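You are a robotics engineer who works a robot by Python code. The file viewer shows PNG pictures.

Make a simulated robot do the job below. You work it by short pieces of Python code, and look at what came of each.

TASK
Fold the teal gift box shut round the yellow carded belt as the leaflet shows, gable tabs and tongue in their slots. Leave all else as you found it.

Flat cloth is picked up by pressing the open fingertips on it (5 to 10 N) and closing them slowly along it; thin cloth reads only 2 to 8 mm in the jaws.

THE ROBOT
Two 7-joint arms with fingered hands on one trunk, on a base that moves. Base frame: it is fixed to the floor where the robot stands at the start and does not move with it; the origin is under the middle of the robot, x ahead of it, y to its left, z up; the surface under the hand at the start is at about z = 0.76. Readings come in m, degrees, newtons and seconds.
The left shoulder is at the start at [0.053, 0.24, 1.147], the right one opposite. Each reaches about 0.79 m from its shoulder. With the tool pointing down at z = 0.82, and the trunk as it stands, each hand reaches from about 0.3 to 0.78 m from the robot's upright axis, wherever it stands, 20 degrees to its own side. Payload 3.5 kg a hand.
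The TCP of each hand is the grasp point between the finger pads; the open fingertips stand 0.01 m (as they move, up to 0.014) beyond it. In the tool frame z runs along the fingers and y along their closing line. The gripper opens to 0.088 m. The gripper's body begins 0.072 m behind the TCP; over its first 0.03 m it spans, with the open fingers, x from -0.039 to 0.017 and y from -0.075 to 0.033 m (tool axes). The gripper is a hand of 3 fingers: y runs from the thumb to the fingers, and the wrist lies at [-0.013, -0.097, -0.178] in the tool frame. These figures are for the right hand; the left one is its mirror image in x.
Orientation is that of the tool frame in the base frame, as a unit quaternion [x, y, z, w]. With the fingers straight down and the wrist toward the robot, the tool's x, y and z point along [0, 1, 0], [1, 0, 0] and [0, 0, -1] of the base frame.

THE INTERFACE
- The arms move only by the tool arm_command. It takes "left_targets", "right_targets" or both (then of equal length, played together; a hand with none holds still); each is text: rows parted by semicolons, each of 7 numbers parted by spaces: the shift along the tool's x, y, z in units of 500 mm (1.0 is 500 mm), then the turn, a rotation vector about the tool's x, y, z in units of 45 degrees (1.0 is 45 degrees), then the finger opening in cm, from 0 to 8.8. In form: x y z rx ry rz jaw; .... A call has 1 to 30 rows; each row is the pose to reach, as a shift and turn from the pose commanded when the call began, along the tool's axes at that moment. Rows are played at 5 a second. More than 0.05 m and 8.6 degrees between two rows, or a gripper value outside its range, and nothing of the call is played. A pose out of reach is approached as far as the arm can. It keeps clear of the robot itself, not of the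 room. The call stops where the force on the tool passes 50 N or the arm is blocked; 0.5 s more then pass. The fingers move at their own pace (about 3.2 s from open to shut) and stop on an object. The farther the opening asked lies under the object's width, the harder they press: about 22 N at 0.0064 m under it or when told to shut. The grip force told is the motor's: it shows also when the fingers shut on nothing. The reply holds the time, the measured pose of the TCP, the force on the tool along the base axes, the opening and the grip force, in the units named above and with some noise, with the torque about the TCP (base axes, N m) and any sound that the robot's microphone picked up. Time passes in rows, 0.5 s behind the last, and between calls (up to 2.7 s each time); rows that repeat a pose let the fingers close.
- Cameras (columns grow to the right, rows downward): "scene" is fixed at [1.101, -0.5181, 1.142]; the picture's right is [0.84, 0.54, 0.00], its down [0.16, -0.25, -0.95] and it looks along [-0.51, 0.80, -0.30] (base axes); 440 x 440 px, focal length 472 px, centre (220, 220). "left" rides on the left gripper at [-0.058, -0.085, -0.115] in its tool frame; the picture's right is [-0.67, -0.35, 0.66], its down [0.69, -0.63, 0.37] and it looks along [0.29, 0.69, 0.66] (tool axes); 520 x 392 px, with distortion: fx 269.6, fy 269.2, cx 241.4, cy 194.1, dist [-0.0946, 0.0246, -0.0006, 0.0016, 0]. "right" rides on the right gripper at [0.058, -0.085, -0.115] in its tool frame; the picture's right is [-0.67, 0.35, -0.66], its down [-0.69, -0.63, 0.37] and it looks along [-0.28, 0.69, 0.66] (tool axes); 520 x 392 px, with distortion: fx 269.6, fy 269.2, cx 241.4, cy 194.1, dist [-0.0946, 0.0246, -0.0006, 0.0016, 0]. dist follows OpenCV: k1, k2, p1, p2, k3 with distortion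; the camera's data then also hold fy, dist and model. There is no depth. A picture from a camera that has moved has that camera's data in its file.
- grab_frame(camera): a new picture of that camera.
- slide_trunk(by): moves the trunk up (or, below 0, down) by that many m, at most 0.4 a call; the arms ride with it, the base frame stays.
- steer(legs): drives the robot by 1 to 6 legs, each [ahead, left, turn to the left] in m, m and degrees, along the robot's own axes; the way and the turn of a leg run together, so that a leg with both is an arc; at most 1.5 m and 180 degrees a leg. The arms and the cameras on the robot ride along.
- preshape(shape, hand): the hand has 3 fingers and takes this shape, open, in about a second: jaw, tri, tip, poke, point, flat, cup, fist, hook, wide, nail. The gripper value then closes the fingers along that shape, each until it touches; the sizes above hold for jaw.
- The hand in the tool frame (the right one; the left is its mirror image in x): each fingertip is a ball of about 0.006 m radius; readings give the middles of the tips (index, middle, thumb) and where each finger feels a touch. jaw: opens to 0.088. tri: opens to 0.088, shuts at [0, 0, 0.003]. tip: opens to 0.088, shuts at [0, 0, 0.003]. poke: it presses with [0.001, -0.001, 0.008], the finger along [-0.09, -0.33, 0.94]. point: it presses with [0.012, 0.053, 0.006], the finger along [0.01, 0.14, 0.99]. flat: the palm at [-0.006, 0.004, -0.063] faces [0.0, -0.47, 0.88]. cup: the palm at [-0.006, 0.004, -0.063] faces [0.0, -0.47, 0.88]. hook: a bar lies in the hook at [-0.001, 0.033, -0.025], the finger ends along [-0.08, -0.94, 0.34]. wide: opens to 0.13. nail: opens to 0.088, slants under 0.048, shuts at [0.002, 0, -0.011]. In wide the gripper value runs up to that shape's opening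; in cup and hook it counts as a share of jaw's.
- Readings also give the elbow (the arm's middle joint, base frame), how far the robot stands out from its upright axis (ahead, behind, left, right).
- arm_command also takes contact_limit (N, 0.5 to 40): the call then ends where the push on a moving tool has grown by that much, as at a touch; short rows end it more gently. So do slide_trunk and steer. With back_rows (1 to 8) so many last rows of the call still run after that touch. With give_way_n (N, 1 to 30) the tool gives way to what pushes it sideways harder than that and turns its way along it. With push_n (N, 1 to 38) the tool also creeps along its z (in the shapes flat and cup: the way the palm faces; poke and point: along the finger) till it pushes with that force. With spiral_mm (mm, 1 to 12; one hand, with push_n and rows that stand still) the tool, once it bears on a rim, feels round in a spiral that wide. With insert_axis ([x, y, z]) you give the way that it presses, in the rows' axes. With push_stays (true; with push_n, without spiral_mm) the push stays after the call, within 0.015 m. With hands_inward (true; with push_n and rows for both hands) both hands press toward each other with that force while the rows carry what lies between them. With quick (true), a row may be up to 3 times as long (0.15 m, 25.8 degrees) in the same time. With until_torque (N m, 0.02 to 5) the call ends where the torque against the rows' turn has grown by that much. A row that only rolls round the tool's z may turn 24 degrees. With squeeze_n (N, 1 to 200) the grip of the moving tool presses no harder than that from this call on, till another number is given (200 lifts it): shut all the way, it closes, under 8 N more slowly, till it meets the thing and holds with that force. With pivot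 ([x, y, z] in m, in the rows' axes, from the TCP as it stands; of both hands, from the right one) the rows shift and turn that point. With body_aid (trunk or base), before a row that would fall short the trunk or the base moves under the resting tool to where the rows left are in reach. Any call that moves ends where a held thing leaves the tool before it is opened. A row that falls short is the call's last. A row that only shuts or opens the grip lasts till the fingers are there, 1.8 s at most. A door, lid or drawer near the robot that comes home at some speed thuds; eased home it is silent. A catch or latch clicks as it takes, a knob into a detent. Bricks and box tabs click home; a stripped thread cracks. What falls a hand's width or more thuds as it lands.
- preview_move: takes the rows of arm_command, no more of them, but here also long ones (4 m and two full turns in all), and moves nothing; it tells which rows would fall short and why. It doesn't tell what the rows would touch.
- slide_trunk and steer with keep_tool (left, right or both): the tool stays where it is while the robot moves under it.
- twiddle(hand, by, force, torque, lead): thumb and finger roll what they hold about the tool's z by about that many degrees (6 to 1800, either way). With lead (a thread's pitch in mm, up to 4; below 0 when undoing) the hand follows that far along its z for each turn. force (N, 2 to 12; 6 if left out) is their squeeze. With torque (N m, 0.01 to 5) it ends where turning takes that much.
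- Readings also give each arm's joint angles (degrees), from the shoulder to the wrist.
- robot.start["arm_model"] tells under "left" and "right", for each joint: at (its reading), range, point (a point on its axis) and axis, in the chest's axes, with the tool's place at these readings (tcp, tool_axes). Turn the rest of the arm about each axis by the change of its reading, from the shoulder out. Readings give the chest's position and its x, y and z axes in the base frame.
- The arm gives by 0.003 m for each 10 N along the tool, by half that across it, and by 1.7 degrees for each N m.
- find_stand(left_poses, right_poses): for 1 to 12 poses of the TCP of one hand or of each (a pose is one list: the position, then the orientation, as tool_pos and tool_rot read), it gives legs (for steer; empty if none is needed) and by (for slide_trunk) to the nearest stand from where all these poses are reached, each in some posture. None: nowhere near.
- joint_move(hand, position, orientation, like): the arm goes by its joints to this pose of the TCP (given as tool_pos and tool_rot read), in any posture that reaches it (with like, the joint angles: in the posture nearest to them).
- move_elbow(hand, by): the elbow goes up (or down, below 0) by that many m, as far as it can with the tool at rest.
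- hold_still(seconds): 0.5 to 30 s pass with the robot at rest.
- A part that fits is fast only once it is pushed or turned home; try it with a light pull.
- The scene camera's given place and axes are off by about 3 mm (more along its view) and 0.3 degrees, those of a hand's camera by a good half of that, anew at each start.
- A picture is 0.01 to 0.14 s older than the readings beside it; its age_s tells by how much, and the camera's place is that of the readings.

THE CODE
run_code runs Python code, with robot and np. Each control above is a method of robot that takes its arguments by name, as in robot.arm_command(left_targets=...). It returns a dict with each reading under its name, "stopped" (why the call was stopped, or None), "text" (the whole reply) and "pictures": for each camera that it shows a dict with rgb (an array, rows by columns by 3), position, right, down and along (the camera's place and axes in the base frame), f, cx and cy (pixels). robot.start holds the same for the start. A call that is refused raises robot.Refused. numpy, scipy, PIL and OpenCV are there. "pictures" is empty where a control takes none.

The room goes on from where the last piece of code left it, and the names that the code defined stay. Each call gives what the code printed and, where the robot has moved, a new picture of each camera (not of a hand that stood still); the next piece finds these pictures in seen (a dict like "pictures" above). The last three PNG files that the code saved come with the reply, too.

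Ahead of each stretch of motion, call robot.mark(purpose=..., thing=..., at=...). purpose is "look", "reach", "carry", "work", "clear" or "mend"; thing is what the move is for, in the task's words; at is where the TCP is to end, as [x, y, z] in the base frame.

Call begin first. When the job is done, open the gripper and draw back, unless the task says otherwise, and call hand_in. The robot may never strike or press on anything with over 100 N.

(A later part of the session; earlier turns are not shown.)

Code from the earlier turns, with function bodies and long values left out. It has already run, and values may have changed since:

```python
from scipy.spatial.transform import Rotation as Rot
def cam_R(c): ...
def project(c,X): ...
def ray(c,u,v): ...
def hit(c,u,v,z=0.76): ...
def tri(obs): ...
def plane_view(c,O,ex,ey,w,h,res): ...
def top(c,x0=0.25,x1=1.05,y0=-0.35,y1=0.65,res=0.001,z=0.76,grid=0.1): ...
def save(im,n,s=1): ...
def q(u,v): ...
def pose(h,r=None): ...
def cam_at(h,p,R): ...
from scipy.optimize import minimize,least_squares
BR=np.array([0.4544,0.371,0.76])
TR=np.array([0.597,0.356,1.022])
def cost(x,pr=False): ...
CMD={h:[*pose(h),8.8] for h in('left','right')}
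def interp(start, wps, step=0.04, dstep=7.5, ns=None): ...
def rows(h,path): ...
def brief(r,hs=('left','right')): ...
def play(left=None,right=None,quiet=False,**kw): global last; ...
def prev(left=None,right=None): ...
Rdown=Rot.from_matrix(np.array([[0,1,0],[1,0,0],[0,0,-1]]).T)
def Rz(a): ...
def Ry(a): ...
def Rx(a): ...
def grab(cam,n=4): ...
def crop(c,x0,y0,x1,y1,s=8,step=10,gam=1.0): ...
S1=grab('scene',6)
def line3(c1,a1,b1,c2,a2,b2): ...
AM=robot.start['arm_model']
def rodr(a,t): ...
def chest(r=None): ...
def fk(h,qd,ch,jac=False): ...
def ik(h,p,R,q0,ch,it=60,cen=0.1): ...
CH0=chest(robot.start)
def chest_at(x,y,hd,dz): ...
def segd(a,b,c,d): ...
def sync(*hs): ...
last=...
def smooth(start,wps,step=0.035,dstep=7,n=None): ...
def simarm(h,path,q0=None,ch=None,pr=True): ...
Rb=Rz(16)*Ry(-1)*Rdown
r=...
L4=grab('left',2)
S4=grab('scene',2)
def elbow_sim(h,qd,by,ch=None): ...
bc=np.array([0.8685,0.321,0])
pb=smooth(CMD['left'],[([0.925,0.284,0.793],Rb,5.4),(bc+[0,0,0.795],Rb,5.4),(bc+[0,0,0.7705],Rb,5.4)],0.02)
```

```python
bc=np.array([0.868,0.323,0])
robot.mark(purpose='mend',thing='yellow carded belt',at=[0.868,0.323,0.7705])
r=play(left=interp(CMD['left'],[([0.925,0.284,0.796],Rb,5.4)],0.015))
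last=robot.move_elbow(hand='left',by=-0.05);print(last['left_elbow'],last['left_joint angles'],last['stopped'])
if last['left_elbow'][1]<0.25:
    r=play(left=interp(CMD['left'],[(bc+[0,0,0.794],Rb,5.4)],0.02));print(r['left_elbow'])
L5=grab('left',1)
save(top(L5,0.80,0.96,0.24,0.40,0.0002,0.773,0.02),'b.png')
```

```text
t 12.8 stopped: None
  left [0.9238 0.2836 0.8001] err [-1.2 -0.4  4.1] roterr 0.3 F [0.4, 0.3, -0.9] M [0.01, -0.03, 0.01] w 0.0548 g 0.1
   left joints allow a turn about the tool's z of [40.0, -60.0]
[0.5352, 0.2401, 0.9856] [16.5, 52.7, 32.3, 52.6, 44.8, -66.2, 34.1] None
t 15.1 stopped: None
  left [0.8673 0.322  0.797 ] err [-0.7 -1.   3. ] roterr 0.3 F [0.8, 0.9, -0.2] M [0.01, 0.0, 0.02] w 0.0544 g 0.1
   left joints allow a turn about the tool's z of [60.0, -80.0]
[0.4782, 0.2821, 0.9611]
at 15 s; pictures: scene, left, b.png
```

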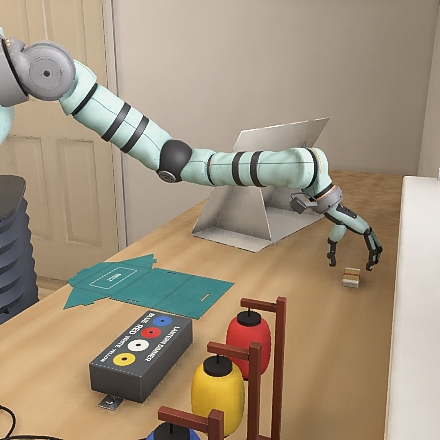

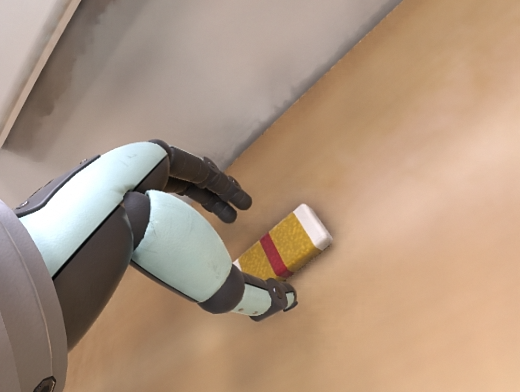

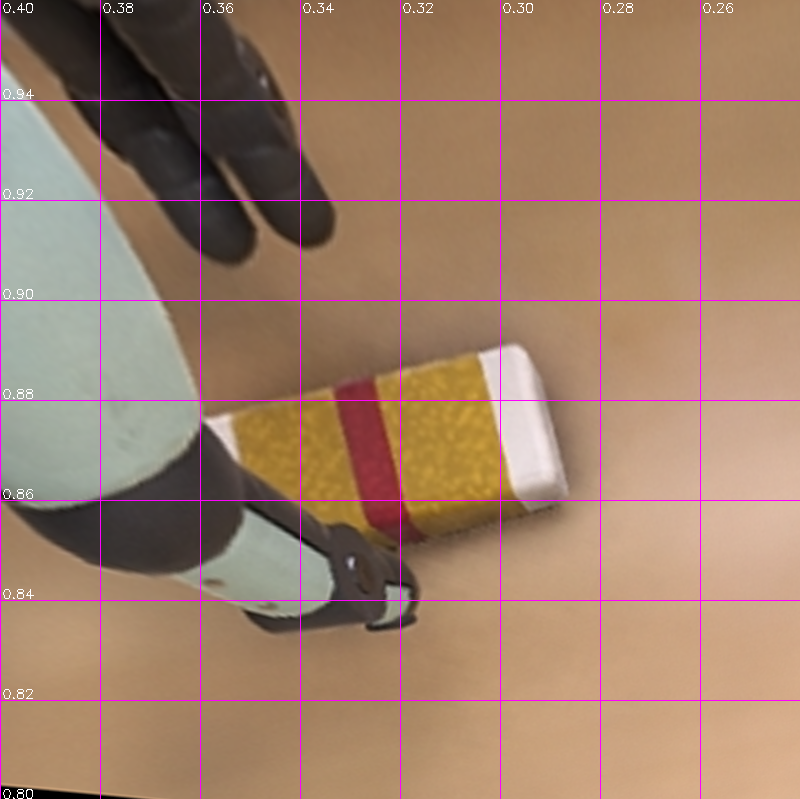

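```python
def now():
    global last
    r=robot.grab_frame(camera='scene')
    if 'left_tool_pos' in r: last=r
    return r
r=now();print([k for k in r], r.get('left_tool_pos'),r.get('clock'))
sync('left')
robot.mark(purpose='reach',thing='yellow carded belt',at=[0.869,0.325,0.771])
r=play(left=interp(CMD['left'],[([0.869,0.325,0.771],Rb,4.6)],0.006),contact_limit=5)
if not r['stopped']:
    r=play(left=[(CMD['left'][0],Rb,0)],squeeze_n=8);print(r['left_fingertips'])
```

```text
['stopped', 'text', 'taken', 'pictures'] None None
t 16.6 stopped: None
  left [0.8692 0.3258 0.7713] err [0.2 0.8 0.3] roterr 0.2 F [1.2, -0.1, 1.5] M [-0.04, 0.04, 0.01] w 0.0464 g 0.1
   left_touch [None, None, [-0.0027, -0.0323, 0.0101]]
   left joints allow a turn about the tool's z of [50.0, -80.0]
t 18.2 stopped: None
  left [0.869  0.3258 0.7709] err [ 0.   0.8 -0.1] roterr 0.2 F [0.4, 0.1, 2.1] M [-0.04, 0.05, 0.02] w 0.0255 g 8.7
   left_mean force [-0.26, -0.31, 1.19]
   left_touch [[-0.0051, 0.0119, 0.0035], [0.0083, 0.0115, 0.0026], [-0.0011, -0.0201, 0.0045]]
   right_mean force [-0.06, 0.21, -0.02]
   left joints allow a turn about the tool's z of [50.0, -80.0]
[[-0.0044, 0.0157, 0.003], [0.0084, 0.0172, 0.0025], [0.0004, -0.023, 0.0027]]
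at 18 s; pictures: scene, left
```

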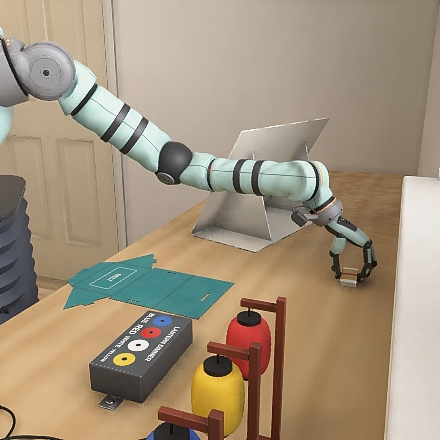

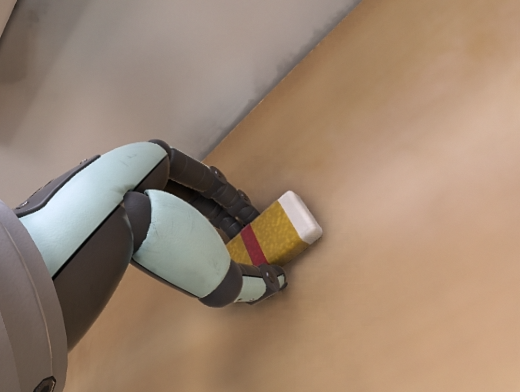

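```python
L6=grab('left',2);pose6=pose('left')
robot.mark(purpose='carry',thing='yellow carded belt',at=[0.474,0.088,0.773])
Rc=Rz(7)*Ry(-1)*Rdown
pc=smooth(CMD['left'],[([0.866,0.315,0.795],Rb,0),([0.78,0.16,0.84],Rz(12)*Ry(-1)*Rdown,0),([0.60,0.125,0.85],Rc,0)],0.03)
o=simarm('left',pc)
if min(min(segd(x[2][3],x[2][5],BR,TR),segd(x[2][1],x[2][3],BR,TR)) for x in o)>0.07:
    r=play(left=pc);print(r['left_elbow'])
```

```text
[0.8662 0.3157 0.7942] [  2.  49.  38.  68.  49. -70.  37.] 0.0 el [0.48  0.279 0.961] leaf 0.074
[0.8604 0.2987 0.8057] [  1.  47.  38.  74.  49. -75.  41.] 0.0 el [0.474 0.279 0.957] leaf 0.078
[0.8509 0.2734 0.8153] [  1.  46.  38.  81.  49. -80.  46.] 0.0 el [0.467 0.277 0.95 ] leaf 0.088
[0.8383 0.2436 0.8233] [  0.  43.  37.  88.  48. -85.  51.] 0.0 el [0.46  0.272 0.941] leaf 0.101
[0.8234 0.2132 0.8298] [  0.  41.  35.  95.  48. -91.  57.] 0.0 el [0.453 0.266 0.931] leaf 0.116
[0.8069 0.1861 0.8348] [  0.  39.  34. 101.  48. -96.  61.] 0.0 el [0.446 0.259 0.922] leaf 0.128
[0.7893 0.1662 0.8385] [  -0.   36.   32.  107.   48. -101.   65.] 0.0 el [0.438 0.255 0.915] leaf 0.138
[0.7709 0.1558 0.8412] [  -2.   34.   32.  112.   48. -104.   67.] 0.0 el [0.426 0.254 0.909] leaf 0.144
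[0.7493 0.1476 0.8436] [  -4.   32.   32.  117.   49. -106.   69.] 0.0 el [0.412 0.255 0.904] leaf 0.151
[0.7245 0.1402 0.8457] [  -6.   30.   31.  123.   50. -109.   71.] 0.0 el [0.394 0.257 0.899] leaf 0.16
[0.6968 0.134  0.8474] [  -9.   28.   30.  129.   50. -111.   72.] 0.0 el [0.374 0.259 0.895] leaf 0.171
[0.6666 0.1292 0.8488] [ -13.   25.   30.  135.   50. -113.   74.] 0.0 el [0.349 0.261 0.892] leaf 0.185
[0.6342 0.1261 0.8497] [ -17.   22.   28.  141.   49. -114.   74.] 0.0 el [0.321 0.265 0.893] leaf 0.202
[0.6   0.125 0.85 ] [ -23.   19.   26.  144.   47. -113.   74.] 0.0195 el [0.287 0.271 0.898] leaf 0.218
t 22.9 stopped: None
  left [0.6016 0.1271 0.8501] err [1.6 2.1 0.1] roterr 0.5 F [1.2, -0.3, -1.1] M [0.04, 0.03, -0.02] w 0.0244 g 8.3
   left_touch [[-0.0032, 0.012, 0.0029], [0.0084, 0.012, 0.0022], [0.0002, -0.019, 0.0025]]
   left joints allow a turn about the tool's z of [40.0, -10.0]
[0.4881, 0.346, 1.2174]
at 23 s; pictures: scene, left
```

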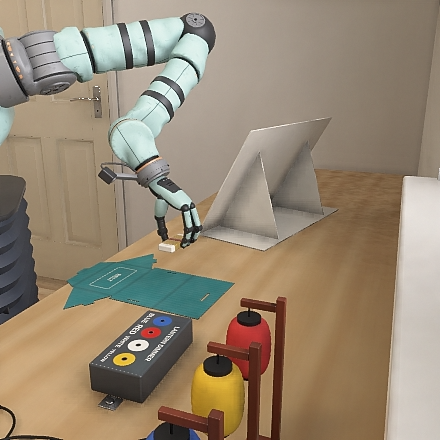

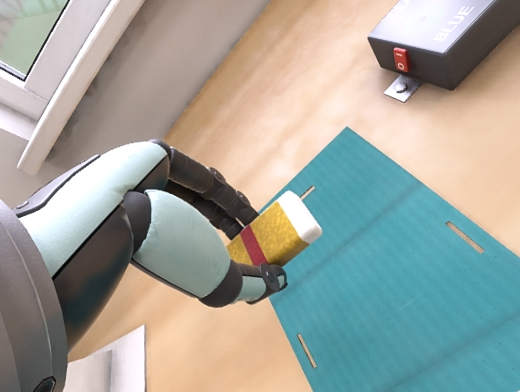

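```python
print(last['text'])
S7=grab('scene',3);L7=grab('left',3)
save(np.hstack([crop(S1,180,105,350,265,4,20),crop(S7,180,105,350,265,4,20)]),'a.png')
save(top(L7,0.49,0.72,0.0,0.22,0.0002,0.7615,0.02),'b.png')
```

```text
clock: 22.9
left_tool_pos: [0.6016, 0.1271, 0.8501]
left_tool_rot: [0.662, 0.749, 0.002, 0.005]
left_wrist_force: [1.2, -0.3, -1.1]
left_moment: [0.04, 0.03, -0.02]
left_gripper_width: 0.0244
left_gripper_force: 8.3
left_shape: jaw
left_fingertips: [[-0.0043, 0.0149, 0.0027], [0.0095, 0.0158, 0.0035], [0.0004, -0.023, 0.0027]]
left_touch: [[-0.0032, 0.012, 0.0029], [0.0084, 0.012, 0.0022], [0.0002, -0.019, 0.0025]]
left_joint angles: [-65.6, 98.7, 24.8, 144.1, 38.9, -78.6, 145.0]
left_elbow: [0.4881, 0.346, 1.2174]
right_tool_pos: [0.48, -0.4036, 0.9901]
right_tool_rot: [0.908, 0.419, -0.001, 0.0]
right_wrist_force: [-0.1, 0.2, -0.5]
right_moment: [-0.02, -0.01, -0.02]
right_gripper_width: 0.0876
right_gripper_force: 0.0
right_shape: jaw
right_fingertips: [[0.0054, 0.049, 0.0022], [-0.0088, 0.0504, 0.0031], [-0.0003, -0.0502, 0.0006]]
right_joint angles: [110.8, 46.4, -95.5, 112.1, -140.5, 83.4, -106.2]
right_elbow: [0.1809, -0.5145, 1.2631]
left joints allow a turn about the tool's z of: [40.0, -10.0]
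trunk travel left (down, up): [-0.229, 0.225]
robot x, y, heading: [0.1275, -0.049, -40.5]
stands out: [0.566, 0.257, 0.605, 0.384]
chest position: [0.1352, -0.0546, 1.1515]
chest axes: [[0.7528, -0.6439, -0.1364], [0.6498, 0.7601, -0.0017], [0.1047, -0.0874, 0.9907]]
at 23 s; pictures: a.png, b.png
```

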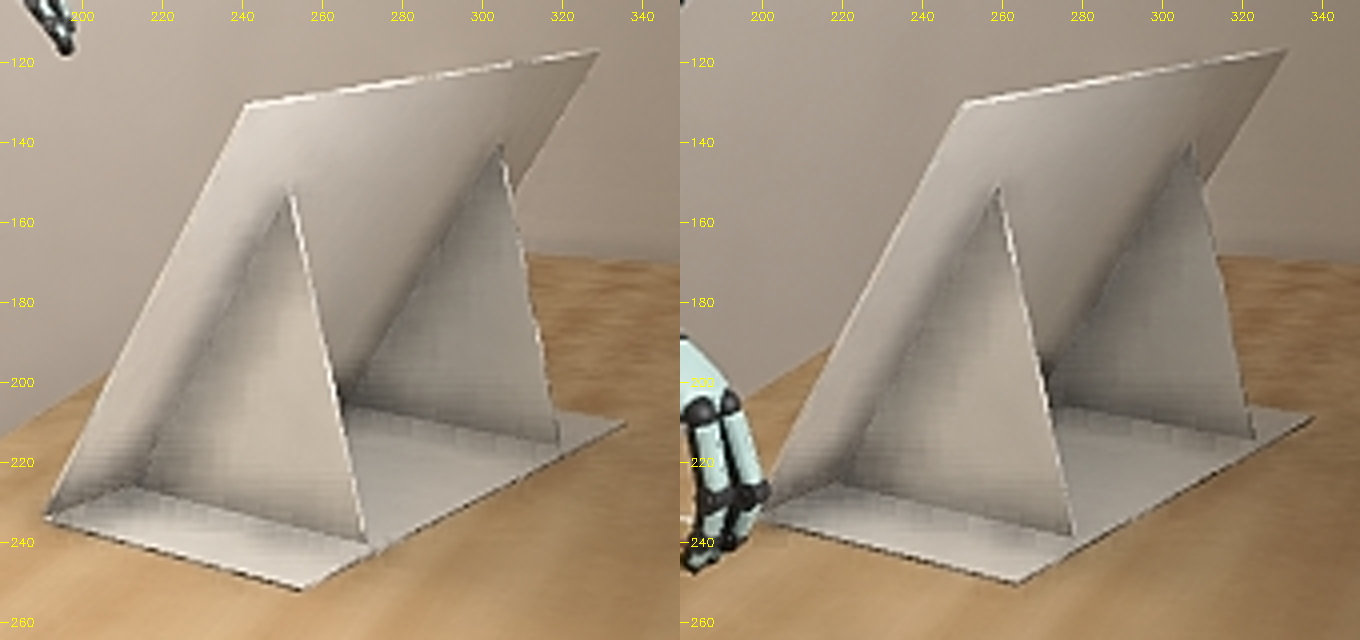

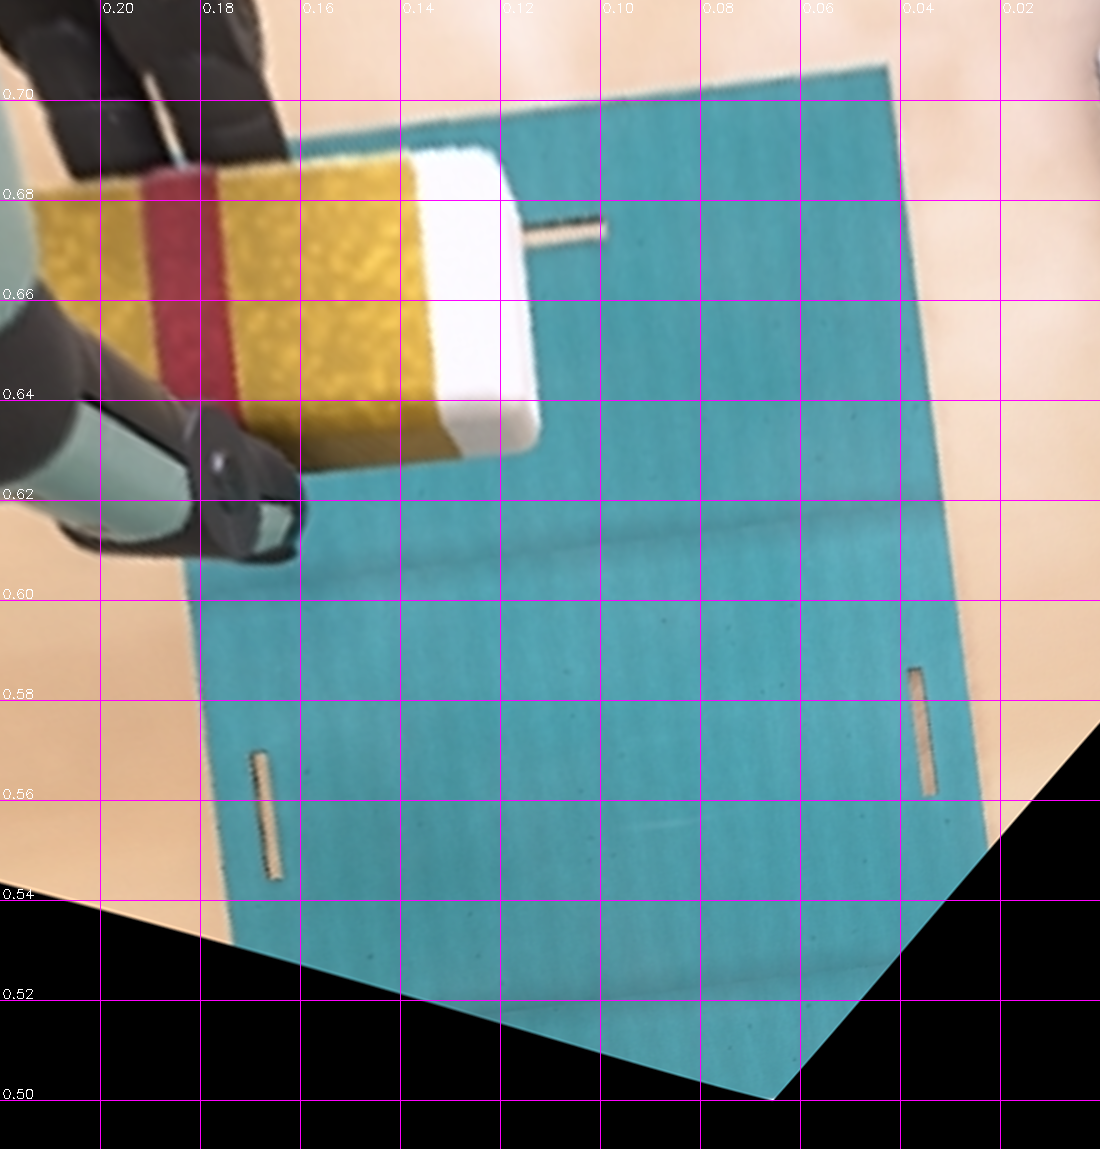

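```python
d1=hit(S7,263.5,250)-hit(S1,255,251.8);d2=hit(S7,338.5,208.7)-hit(S1,336.3,210.2);print(d1,d2)
BR=BR+d1;TR=TR+d1
def simsteer(leg,hs=('left','right')):
    x,y,hd=last['robot x, y, heading'];qs={h:last[h+'_joint angles'] for h in hs};N=12
    for k in range(N):
        dd=Rz(hd+leg[2]/N/2).apply([leg[0]/N,leg[1]/N,0]);x+=dd[0];y+=dd[1];hd+=leg[2]/N
        for h in hs:
            qs[h],e,pts,mg=ik(h,*pose(h),qs[h],chest_at(x,y,hd,0),12,0.02)
            if k%2: print(h,np.round([x,y,hd],3),qs[h].round(),round(e,4),pts[3].round(3),round(min(segd(pts[3],pts[5],BR,TR),segd(pts[1],pts[3],BR,TR)),3))
simsteer([-0.167,0.030,47.5])
```

```text
[0.0108 0.0199 0.    ] [0.0002 0.0184 0.    ]
left [  0.108  -0.028 -32.583] [-59. 129.  22. 137.  44. -70. 159.] 0.0 [0.514 0.293 1.262] 0.229
right [  0.108  -0.028 -32.583] [ 110.   57.  -98.  115. -141.   83. -106.] 0.0 [ 0.183 -0.515  1.264] 0.77
left [  0.086  -0.011 -24.667] [-62. 146.  32. 125.  51. -62. 155.] 0.0 [0.484 0.281 1.27 ] 0.241
right [  0.086  -0.011 -24.667] [ 109.   67. -101.  117. -141.   82. -106.] 0.0 [ 0.181 -0.51   1.265] 0.77
left [  0.062   0.004 -16.75 ] [-66. 147.  47. 113.  59. -59. 142.] 0.0691 [0.423 0.34  1.262] 0.225
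right [  0.062   0.004 -16.75 ] [ 108.   77. -103.  118. -141.   81. -107.] 0.0 [ 0.176 -0.505  1.264] 0.77
left [ 0.036  0.015 -8.833] [-66. 147.  55. 102.  63. -56. 132.] 0.1697 [0.348 0.395 1.264] 0.194
right [ 0.036  0.015 -8.833] [ 107.   88. -105.  119. -141.   80. -109.] 0.0 [ 0.17  -0.497  1.261] 0.77
left [ 0.009  0.022 -0.917] [-66. 147.  60.  95.  66. -54. 126.] 0.2733 [0.265 0.44  1.266] 0.185
right [ 0.009  0.022 -0.917] [ 106.   98. -107.  119. -141.   79. -111.] 0.0 [ 0.162 -0.488  1.256] 0.77
left [-0.02   0.026  7.   ] [-66. 147.  64.  91.  66. -54. 123.] 0.3754 [0.178 0.474 1.268] 0.231
right [-0.02   0.026  7.   ] [ 104.  108. -107.  118. -141.   78. -114.] 0.0 [ 0.155 -0.478  1.251] 0.77
at 23 s; pictures: none, as the robot has not moved
```

```python
keep=last['left_joint angles']
for by in(-0.06,-0.12,-0.2):
    qd=elbow_sim('left',keep,by);p,_,pts=fk('left',qd,chest());print(by,qd.round(),p-fk('left',keep,chest())[0],pts[3])
    last['left_joint angles']=qd;simsteer([-0.167,0.030,47.5],('left',))
last['left_joint angles']=keep
def allik(h,p,R,ch,n=30):
    rs=np.random.RandomState(0);out=[];rg=AM[h]['rg']
    for _ in range(n):
        qd,e,pts,mg=ik(h,np.array(p,float),R,rs.uniform(rg[:,0],rg[:,1]),ch,80,0.2)
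        if e<0.001 and not any(np.abs(qd-o[0]).max()<25 for o in out): out.append((qd,pts[3],mg))
    return sorted(out,key=lambda o:-o[2])
for o in allik('right',[0.4318,-0.3571,0.8934],Rdown,CH0): print(o[0].round(),o[1],round(o[2]))
```

```text
-0.06 [-64.  98.  23. 144.  39. -79. 144.] [ 0.0007  0.0002 -0.0004] [0.4856 0.3476 1.2123]
left [  0.108  -0.028 -32.583] [-58. 130.  20. 137.  43. -69. 160.] 0.0 [0.515 0.289 1.265] 0.231
left [  0.086  -0.011 -24.667] [-61. 146.  31. 125.  50. -61. 156.] 0.0 [0.484 0.279 1.271] 0.241
left [  0.062   0.004 -16.75 ] [-66. 147.  47. 113.  59. -59. 142.] 0.0691 [0.423 0.34  1.262] 0.225
left [ 0.036  0.015 -8.833] [-66. 147.  55. 102.  63. -56. 132.] 0.1697 [0.348 0.395 1.264] 0.194
left [ 0.009  0.022 -0.917] [-66. 147.  60.  95.  66. -54. 126.] 0.2733 [0.265 0.44  1.266] 0.185
left [-0.02   0.026  7.   ] [-66. 147.  64.  91.  66. -54. 123.] 0.3754 [0.178 0.474 1.268] 0.231
-0.12 [-57.  93.  19. 144.  41. -80. 139.] [ 0.0022  0.0006 -0.0013] [0.4738 0.3595 1.1958]
left [  0.108  -0.028 -32.583] [-55. 132.  18. 137.  43. -68. 162.] 0.0 [0.517 0.28  1.271] 0.235
left [  0.086  -0.011 -24.667] [-61. 147.  30. 126.  50. -61. 156.] 0.0003 [0.485 0.276 1.273] 0.242
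left [  0.062   0.004 -16.75 ] [-66. 147.  47. 113.  59. -59. 142.] 0.0691 [0.423 0.34  1.262] 0.225
left [ 0.036  0.015 -8.833] [-66. 147.  55. 102.  63. -56. 132.] 0.1697 [0.348 0.395 1.264] 0.194
left [ 0.009  0.022 -0.917] [-66. 147.  60.  95.  66. -54. 126.] 0.2733 [0.265 0.44  1.266] 0.185
left [-0.02   0.026  7.   ] [-66. 147.  64.  91.  66. -54. 123.] 0.3754 [0.178 0.474 1.268] 0.231
-0.2 [-42.  70.  15. 144.  47. -90. 117.] [ 0.0055  0.0012 -0.0036] [0.4078 0.3902 1.0969]
left [  0.108  -0.028 -32.583] [ -11.   75.   -7.  140.   55. -100.  121.] 0.0 [0.422 0.402 1.065] 0.168
left [  0.086  -0.011 -24.667] [  15.   65.  -23.  131.   59. -109.  116.] 0.0 [0.404 0.398 1.013] 0.162
left [  0.062   0.004 -16.75 ] [  32.   53.  -32.  119.   58. -111.  108.] 0.0 [0.379 0.384 0.983] 0.172
left [ 0.036  0.015 -8.833] [  44.   41.  -39.  105.   55. -107.  100.] 0.0 [0.35  0.367 0.977] 0.192
left [ 0.009  0.022 -0.917] [ 55.  30. -44.  89.  52. -99.  91.] 0.0 [0.319 0.346 0.988] 0.218
left [-0.02   0.026  7.   ] [ 66.  18. -49.  69.  49. -87.  81.] 0.0 [0.284 0.315 1.013] 0.245
[  7.  56.   4. 126.  72. -94.  58.] [ 0.0898 -0.4896  0.9808] 18
[  18.   15.   26.  126.   69. -131.   40.] [ 0.138  -0.3205  0.8677] 18
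[ 30.  -4.  41. 127. 130. 141.  94.] [ 0.1857 -0.2239  0.8736] 17
[  36.   98.  -49.  127. -147.   53. -129.] [ 0.1262 -0.5325  1.1833] 17
[ 51.  99. -65. 128.  58. -50.  82.] [ 0.133  -0.5291  1.1993] 16
[  99.  -16.  121.  128.   -3. -106.  -65.] [ 0.3322 -0.0857  1.1139] 7
[ 99. -16. 120. 128. 110. 106.  48.] [ 0.332  -0.0855  1.1133] 7
at 23 s; pictures: none, as the robot has not moved
```

```python
robot.mark(purpose='carry',thing='yellow carded belt',at=[0.478,0.09,0.773])
last=robot.steer(legs=[[-0.167,0.030,47.5]],keep_tool='both');print(last['text']);sync()
```

```text
clock: 26.0
left_tool_pos: [0.5999, 0.1299, 0.85]
left_tool_rot: [0.659, 0.752, 0.006, 0.006]
left_wrist_force: [-0.9, 0.3, 0.0]
left_moment: [-0.03, 0.04, 0.03]
left_gripper_width: 0.0244
left_gripper_force: 8.1
left_shape: jaw
left_fingertips: [[-0.0045, 0.0168, 0.0036], [0.0092, 0.0169, 0.0032], [-0.0006, -0.022, 0.0017]]
left_touch: [[-0.0046, 0.0124, 0.003], [0.0083, 0.0133, 0.0033], [-0.0006, -0.0179, 0.0038]]
left_joint angles: [-64.4, 141.8, 35.1, 127.3, 51.1, -66.0, 154.4]
left_elbow: [0.4826, 0.297, 1.2643]
right_tool_pos: [0.484, -0.4022, 0.9892]
right_tool_rot: [0.905, 0.425, -0.001, -0.001]
right_wrist_force: [0.1, 0.3, 0.5]
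right_moment: [0.02, 0.02, 0.02]
right_gripper_width: 0.0876
right_gripper_force: 0.0
right_shape: jaw
right_fingertips: [[0.0054, 0.049, 0.0022], [-0.0088, 0.0504, 0.0031], [-0.0003, -0.0502, 0.0006]]
right_joint angles: [108.1, 66.0, -99.6, 116.4, -141.0, 82.0, -106.9]
right_elbow: [0.1807, -0.5095, 1.2636]
trunk travel left (down, up): [-0.229, 0.226]
robot x, y, heading: [0.0872, -0.0126, -25.4]
stands out: [0.588, 0.253, 0.525, 0.485]
chest position: [0.0989, -0.0172, 1.1506]
chest axes: [[0.8959, -0.4222, -0.1381], [0.4263, 0.9046, -0.0004], [0.1251, -0.0585, 0.9904]]
cut short: leg 1
at 26 s; pictures: scene, right, left
```

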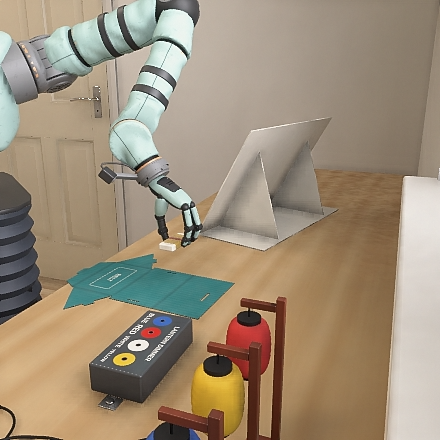

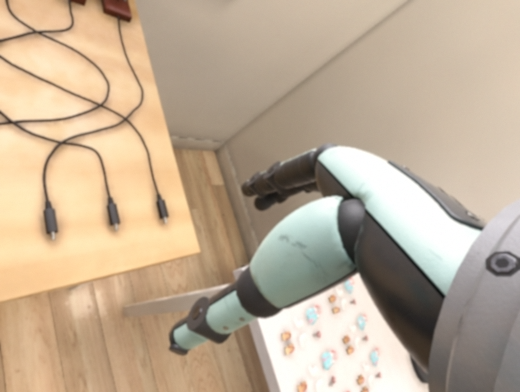

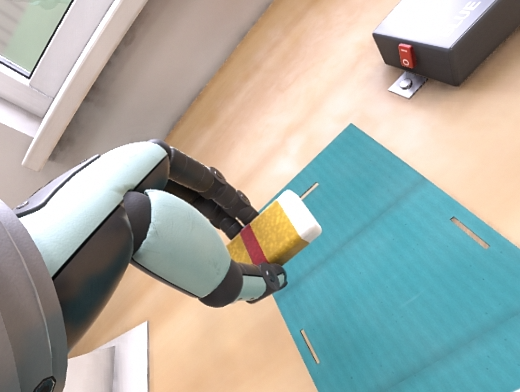

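```python
def leg_to(x,y,hd):
    x0,y0,h0=last['robot x, y, heading'];t=hd-h0
    d=Rz(-(h0+t/2)).apply([x-x0,y-y0,0])/np.sinc(np.radians(t)/2/np.pi);return [float(d[0]),float(d[1]),float(t)]
qd=elbow_sim('left',last['left_joint angles'],-0.2);pts=fk('left',qd,chest())[2];cl=min(segd(pts[3],pts[5],BR,TR),segd(pts[1],pts[3],BR,TR));print(qd.round(),pts[3],cl)
if cl>0.11:
    last=robot.move_elbow(hand='left',by=-0.2);print(last['left_elbow'],last['left_joint angles'],last['stopped'])
    if last['left_elbow'][2]<1.15:
        last=robot.steer(legs=[leg_to(-0.02,0.026,7)],keep_tool='both');print(last['text'])
sync()
```

```text
[-66. 141.  37. 127.  51. -67. 153.] [0.4804 0.3012 1.2572] 0.2337654449731143
[0.4819, 0.2952, 1.2621] [-64.4, 141.8, 35.1, 127.2, 51.1, -66.0, 154.4] None
at 26 s; pictures: scene
```

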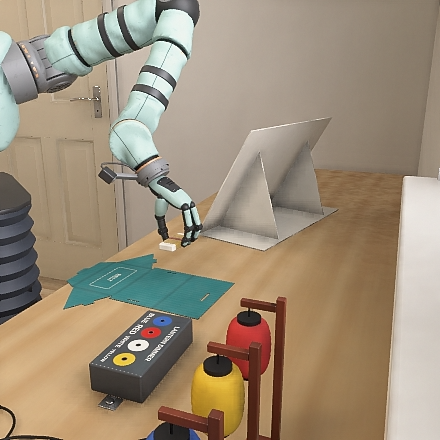

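```python
def jsim(h,q1,q0=None,ch=None):
    q0=np.array(last[h+'_joint angles'] if q0 is None else q0);ch=ch or chest();T=[];cl=9
    for t in np.linspace(0,1,15):
        p,Rm,pts=fk(h,q0+(q1-q0)*t,ch);T.append(p);cl=min(cl,segd(pts[3],pts[5],BR,TR),segd(pts[1],pts[3],BR,TR),segd(pts[5],p,BR,TR))
    T=np.array(T);return T.min(0).round(3),T.max(0).round(3),round(cl,3),round(np.linalg.norm(np.diff(T,axis=0),axis=1).sum(),3)
pj=np.array([0.59,0.11,0.86])
for q0 in ([15,65,-23,131,59,-109,116],[10,85,-25,131,55,-95,130],[-20,95,0,131,55,-90,135]):
    qd,e,pts,mg=ik('left',pj,Rc,q0,chest(),30,0);print(qd.round(),e,pts[3],jsim('left',qd))
for o in allik('left',pj,Rc,chest()): print(o[0].round(),o[1],round(o[2]),jsim('left',o[0]))
```

```text
[  17.   64.  -24.  134.   62. -116.  121.] 2.415194768658324e-16 [0.4132 0.3861 1.0084] (array([0.59 , 0.11 , 0.852]), array([0.648, 0.289, 0.931]), np.float64(0.108), np.float64(0.405))
[  23.   72.  -33.  135.   63. -110.  126.] 3.686983504326962e-16 [0.433  0.3919 1.049 ] (array([0.59 , 0.11 , 0.852]), array([0.647, 0.282, 0.93 ]), np.float64(0.114), np.float64(0.389))
[  21.   70.  -30.  134.   63. -112.  125.] 3.7948438091368326e-16 [0.4276 0.391  1.0375] (array([0.59 , 0.11 , 0.852]), array([0.647, 0.284, 0.93 ]), np.float64(0.113), np.float64(0.393))
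[  11.    1.   13.  134.   30. -126.   60.] [0.2812 0.1709 0.8472] 10 (array([0.59 , 0.11 , 0.852]), array([0.67 , 0.346, 0.974]), np.float64(0.054), np.float64(0.577))
[  12.   52.  -15.  134.   60. -123.  113.] [0.3855 0.3668 0.9583] 10 (array([0.59 , 0.11 , 0.852]), array([0.65 , 0.3  , 0.935]), np.float64(0.098), np.float64(0.433))
[ 14. -10.  19. 134. 119. 120. 143.] [0.2678 0.1148 0.8528] 10 (array([0.59 , 0.083, 0.852]), array([0.635, 0.379, 1.215]), np.float64(0.014), np.float64(1.063))
[  13.   56.  -17.  134.  159.  120. -147.] [0.395 0.375 0.975] 5 (array([0.537, 0.053, 0.852]), array([0.702, 0.172, 1.074]), np.float64(0.163), np.float64(0.679))
[-64. 143.  38. 128.  55. -69. 154.] [0.4843 0.286  1.2634] 2 (array([0.59 , 0.11 , 0.852]), array([0.597, 0.13 , 0.86 ]), np.float64(0.236), np.float64(0.022))
at 26 s; pictures: none, as the robot has not moved
```

```python
robot.mark(purpose='mend',thing='yellow carded belt',at=[0.59,0.11,0.86])
last=robot.joint_move(hand='left',position=list(pj),orientation=list(Rc.as_quat()),like=[23,72,-33,135,63,-110,126]);sync();brief(last);print(last['left_elbow'],last['left_joint angles'])
if last['left_elbow'][2]<1.15 and not last['stopped']:
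    robot.mark(purpose='carry',thing='yellow carded belt',at=[0.478,0.09,0.773])
    last=robot.steer(legs=[leg_to(-0.02,0.026,7)],keep_tool='both');print(last['text'])
sync()
```

```text
Traceback (most recent call last):
  File "code26", line 3, in <module>
    last=robot.joint_move(hand='left',position=list(pj),orientation=list(Rc.as_quat()),like=[23,72,-33,135,63,-110,126]);sync();brief(last);print(last['left_elbow'],last['left_joint angles'])
Refused: it found no way there; nothing moved
at 26 s; pictures: scene
```

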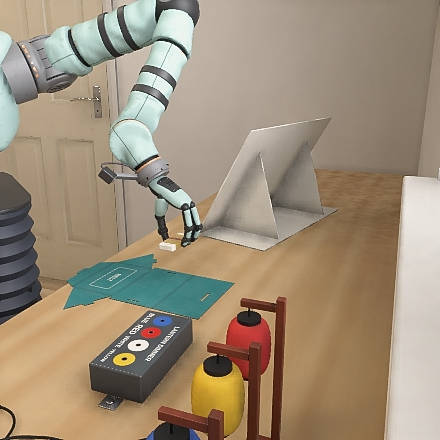

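```python
q0=np.array(last['left_joint angles']);ch=chest();rg=AM['left']['rg'];pn,Rn,_=fk('left',q0,ch)
for j2,j1 in[(100,-50),(95,-40),(90,-30),(85,-20),(80,-10),(90,0),(90,30)]:
    def res(x):
        p,Rm,pts=fk('left',x,ch);return np.r_[(p-pn)*[1,1,3],0.2*Rot.from_matrix(Rm@Rn.T).as_rotvec(),0.01*(x[1]-j2),0.01*(x[0]-j1),0.01*max(0,x[3]-135)]
    x=least_squares(res,q0,bounds=(rg[:,0],rg[:,1])).x;p,Rm,pts=fk('left',x,ch)
    print(x.round(),p,np.degrees(Rot.from_matrix(Rm@Rn.T).as_rotvec()).round(),pts[3],jsim('left',x))
```

```text
[-49. 101.  17. 135.  30. -46. 124.] [0.5579 0.2035 0.8593] [-13.  -0.  -7.] [0.355  0.453  1.2096] (array([0.558, 0.13 , 0.852]), array([0.599, 0.205, 0.865]), np.float64(0.16), np.float64(0.102))
[-39.  96.   9. 135.  33. -49. 118.] [0.5615 0.2008 0.8575] [-13.  -1.  -8.] [0.343  0.4632 1.1831] (array([0.562, 0.13 , 0.852]), array([0.604, 0.213, 0.873]), np.float64(0.157), np.float64(0.125))
[-29.  90.   2. 135.  37. -54. 113.] [0.5684 0.1925 0.8554] [-13.  -2.  -7.] [0.3391 0.4671 1.1518] (array([0.568, 0.13 , 0.852]), array([0.611, 0.223, 0.882]), np.float64(0.152), np.float64(0.156))
[-19.  85.  -3. 135.  42. -63. 110.] [0.5766 0.1808 0.8537] [-11.  -2.  -6.] [0.3434 0.464  1.1187] (array([0.577, 0.13 , 0.852]), array([0.62 , 0.234, 0.893]), np.float64(0.146), np.float64(0.196))
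[ -9.  80.  -9. 135.  46. -75. 109.] [0.5841 0.167  0.8526] [-9. -2. -5.] [0.3551 0.4539 1.0865] (array([0.584, 0.13 , 0.852]), array([0.628, 0.247, 0.904]), np.float64(0.138), np.float64(0.243))
[  1.  89. -21. 135.  47. -72. 118.] [0.5864 0.1638 0.8533] [-8. -1. -5.] [0.3858 0.4446 1.1296] (array([0.586, 0.13 , 0.852]), array([0.63 , 0.244, 0.905]), np.float64(0.141), np.float64(0.242))
[ 30.  90. -50. 135.  53. -84. 128.] [0.5942 0.1422 0.8524] [-3.  0. -2.] [0.433  0.4135 1.1371] (array([0.594, 0.13 , 0.852]), array([0.642, 0.269, 0.921]), np.float64(0.123), np.float64(0.326))
at 26 s; pictures: none, as the robot has not moved
```

```python
qt=np.array([-19,85,-3,135,42,-63,110.]);p,Rm,pts=fk('left',qt,chest());p=p+[0,0,0.005]
robot.mark(purpose='mend',thing='yellow carded belt',at=list(p))
last=robot.joint_move(hand='left',position=list(p),orientation=list(Rot.from_matrix(Rm).as_quat()),like=list(qt));sync();brief(last);print(last['left_elbow'],last['left_joint angles'])
simsteer(leg_to(-0.02,0.026,7))
```

```text
t 29.1 stopped: None
  left [0.5795 0.1833 0.8601] err [0. 0. 0.] roterr 0.0 F [0.4, -0.4, 0.7] M [0.0, 0.01, 0.0] w 0.0252 g 8.3
  right [ 0.4841 -0.4019  0.9893] err [0. 0. 0.] roterr 0.0 F [0.1, -0.4, -0.1] M [0.02, -0.02, -0.03] w 0.0876 g 0.0
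   left_touch [[-0.0044, 0.0122, 0.0029], [0.0091, 0.0126, 0.003], [-0.0001, -0.0181, 0.0026]]
[0.3381, 0.4666, 1.1179] [-20.9, 84.0, 0.0, 136.1, 43.5, -64.0, 108.8]
left [  0.071  -0.002 -20.   ] [  4.  79. -18. 131.  50. -70. 104.] 0.0 [0.331 0.472 1.081] 0.181
right [  0.071  -0.002 -20.   ] [ 108.   72. -102.  117. -141.   81. -107.] 0.0 [ 0.181 -0.506  1.263] 0.768
left [  0.054   0.007 -14.6  ] [ 21.  70. -27. 124.  54. -76.  97.] 0.0 [0.315 0.468 1.04 ] 0.181
right [  0.054   0.007 -14.6  ] [ 107.   79. -103.  117. -141.   80. -108.] 0.0 [ 0.177 -0.502  1.262] 0.768
left [ 0.036  0.014 -9.2  ] [ 32.  60. -33. 116.  56. -79.  91.] 0.0 [0.3   0.457 1.014] 0.183
right [ 0.036  0.014 -9.2  ] [ 106.   86. -105.  118. -141.   79. -109.] 0.0 [ 0.173 -0.497  1.26 ] 0.768
left [ 0.018  0.02  -3.8  ] [ 42.  51. -38. 107.  56. -80.  86.] 0.0 [0.283 0.442 1.001] 0.186
right [ 0.018  0.02  -3.8  ] [ 105.   93. -106.  118. -141.   79. -111.] 0.0 [ 0.168 -0.491  1.257] 0.768
left [-0.001  0.024  1.6  ] [ 50.  42. -42.  96.  56. -78.  79.] 0.0 [0.265 0.424 0.998] 0.19
right [-0.001  0.024  1.6  ] [ 104.  100. -106.  118. -141.   78. -113.] 0.0 [ 0.163 -0.484  1.254] 0.768
left [-0.02   0.026  7.   ] [ 57.  33. -45.  84.  56. -74.  73.] 0.0 [0.246 0.402 1.003] 0.192
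right [-0.02   0.026  7.   ] [ 103.  107. -106.  117. -141.   78. -114.] 0.0 [ 0.158 -0.477  1.25 ] 0.768
at 29 s; pictures: scene, left
```

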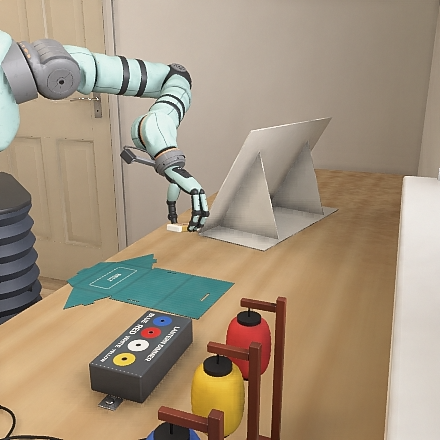

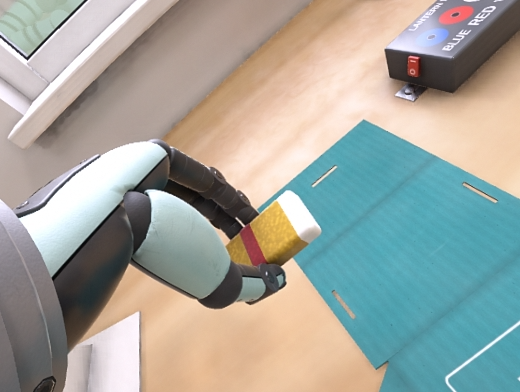

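```python
L8=grab('left',3)
robot.mark(purpose='carry',thing='yellow carded belt',at=[0.478,0.09,0.773])
last=robot.steer(legs=[leg_to(-0.02,0.026,7)],keep_tool='both');print(last['text']);sync()
save(top(L8,0.44,0.72,-0.02,0.24,0.00025,0.7615,0.02),'b.png')
save(top(L6,0.83,0.91,0.28,0.37,0.0001,0.774,0.01),'a.png');print(pose6[0],(pose6[1]*Rdown.inv()).as_euler('ZYX',degrees=True))
```

```text
clock: 34.4
left_tool_pos: [0.5773, 0.1834, 0.8587]
left_tool_rot: [0.69, 0.716, -0.057, 0.088]
left_wrist_force: [0.1, 0.2, -0.5]
left_moment: [0.0, 0.01, -0.02]
left_gripper_width: 0.0239
left_gripper_force: 7.6
left_shape: jaw
left_fingertips: [[-0.0059, 0.016, 0.0034], [0.0092, 0.0169, 0.0032], [-0.0006, -0.022, 0.0017]]
left_touch: [[-0.0052, 0.0118, 0.0036], [0.0082, 0.0142, 0.0037], [-0.0007, -0.0181, 0.0022]]
left_joint angles: [56.3, 32.1, -43.2, 85.2, 55.7, -75.7, 72.3]
left_elbow: [0.2348, 0.4007, 0.9977]
right_tool_pos: [0.4833, -0.4016, 0.9874]
right_tool_rot: [0.906, 0.422, -0.001, 0.001]
right_wrist_force: [0.5, -0.3, 0.1]
right_moment: [-0.01, -0.03, -0.01]
right_gripper_width: 0.0876
right_gripper_force: 0.1
right_shape: jaw
right_fingertips: [[0.0054, 0.049, 0.0022], [-0.0088, 0.0504, 0.0031], [-0.0003, -0.0502, 0.0006]]
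right_joint angles: [100.6, 107.8, -104.0, 117.8, -140.9, 77.9, -114.3]
right_elbow: [0.1515, -0.4733, 1.2484]
trunk travel left (down, up): [-0.229, 0.225]
robot x, y, heading: [-0.0212, 0.0266, 7.0]
stands out: [0.663, 0.252, 0.412, 0.596]
chest position: [-0.0081, 0.0284, 1.1519]
chest axes: [[0.9826, 0.1239, -0.1382], [-0.1249, 0.9922, 0.0014], [0.1373, 0.0159, 0.9904]]
[0.869  0.3258 0.7709] [16.0098 -0.871  -0.2043]
at 34 s; pictures: scene, b.png, a.png
```

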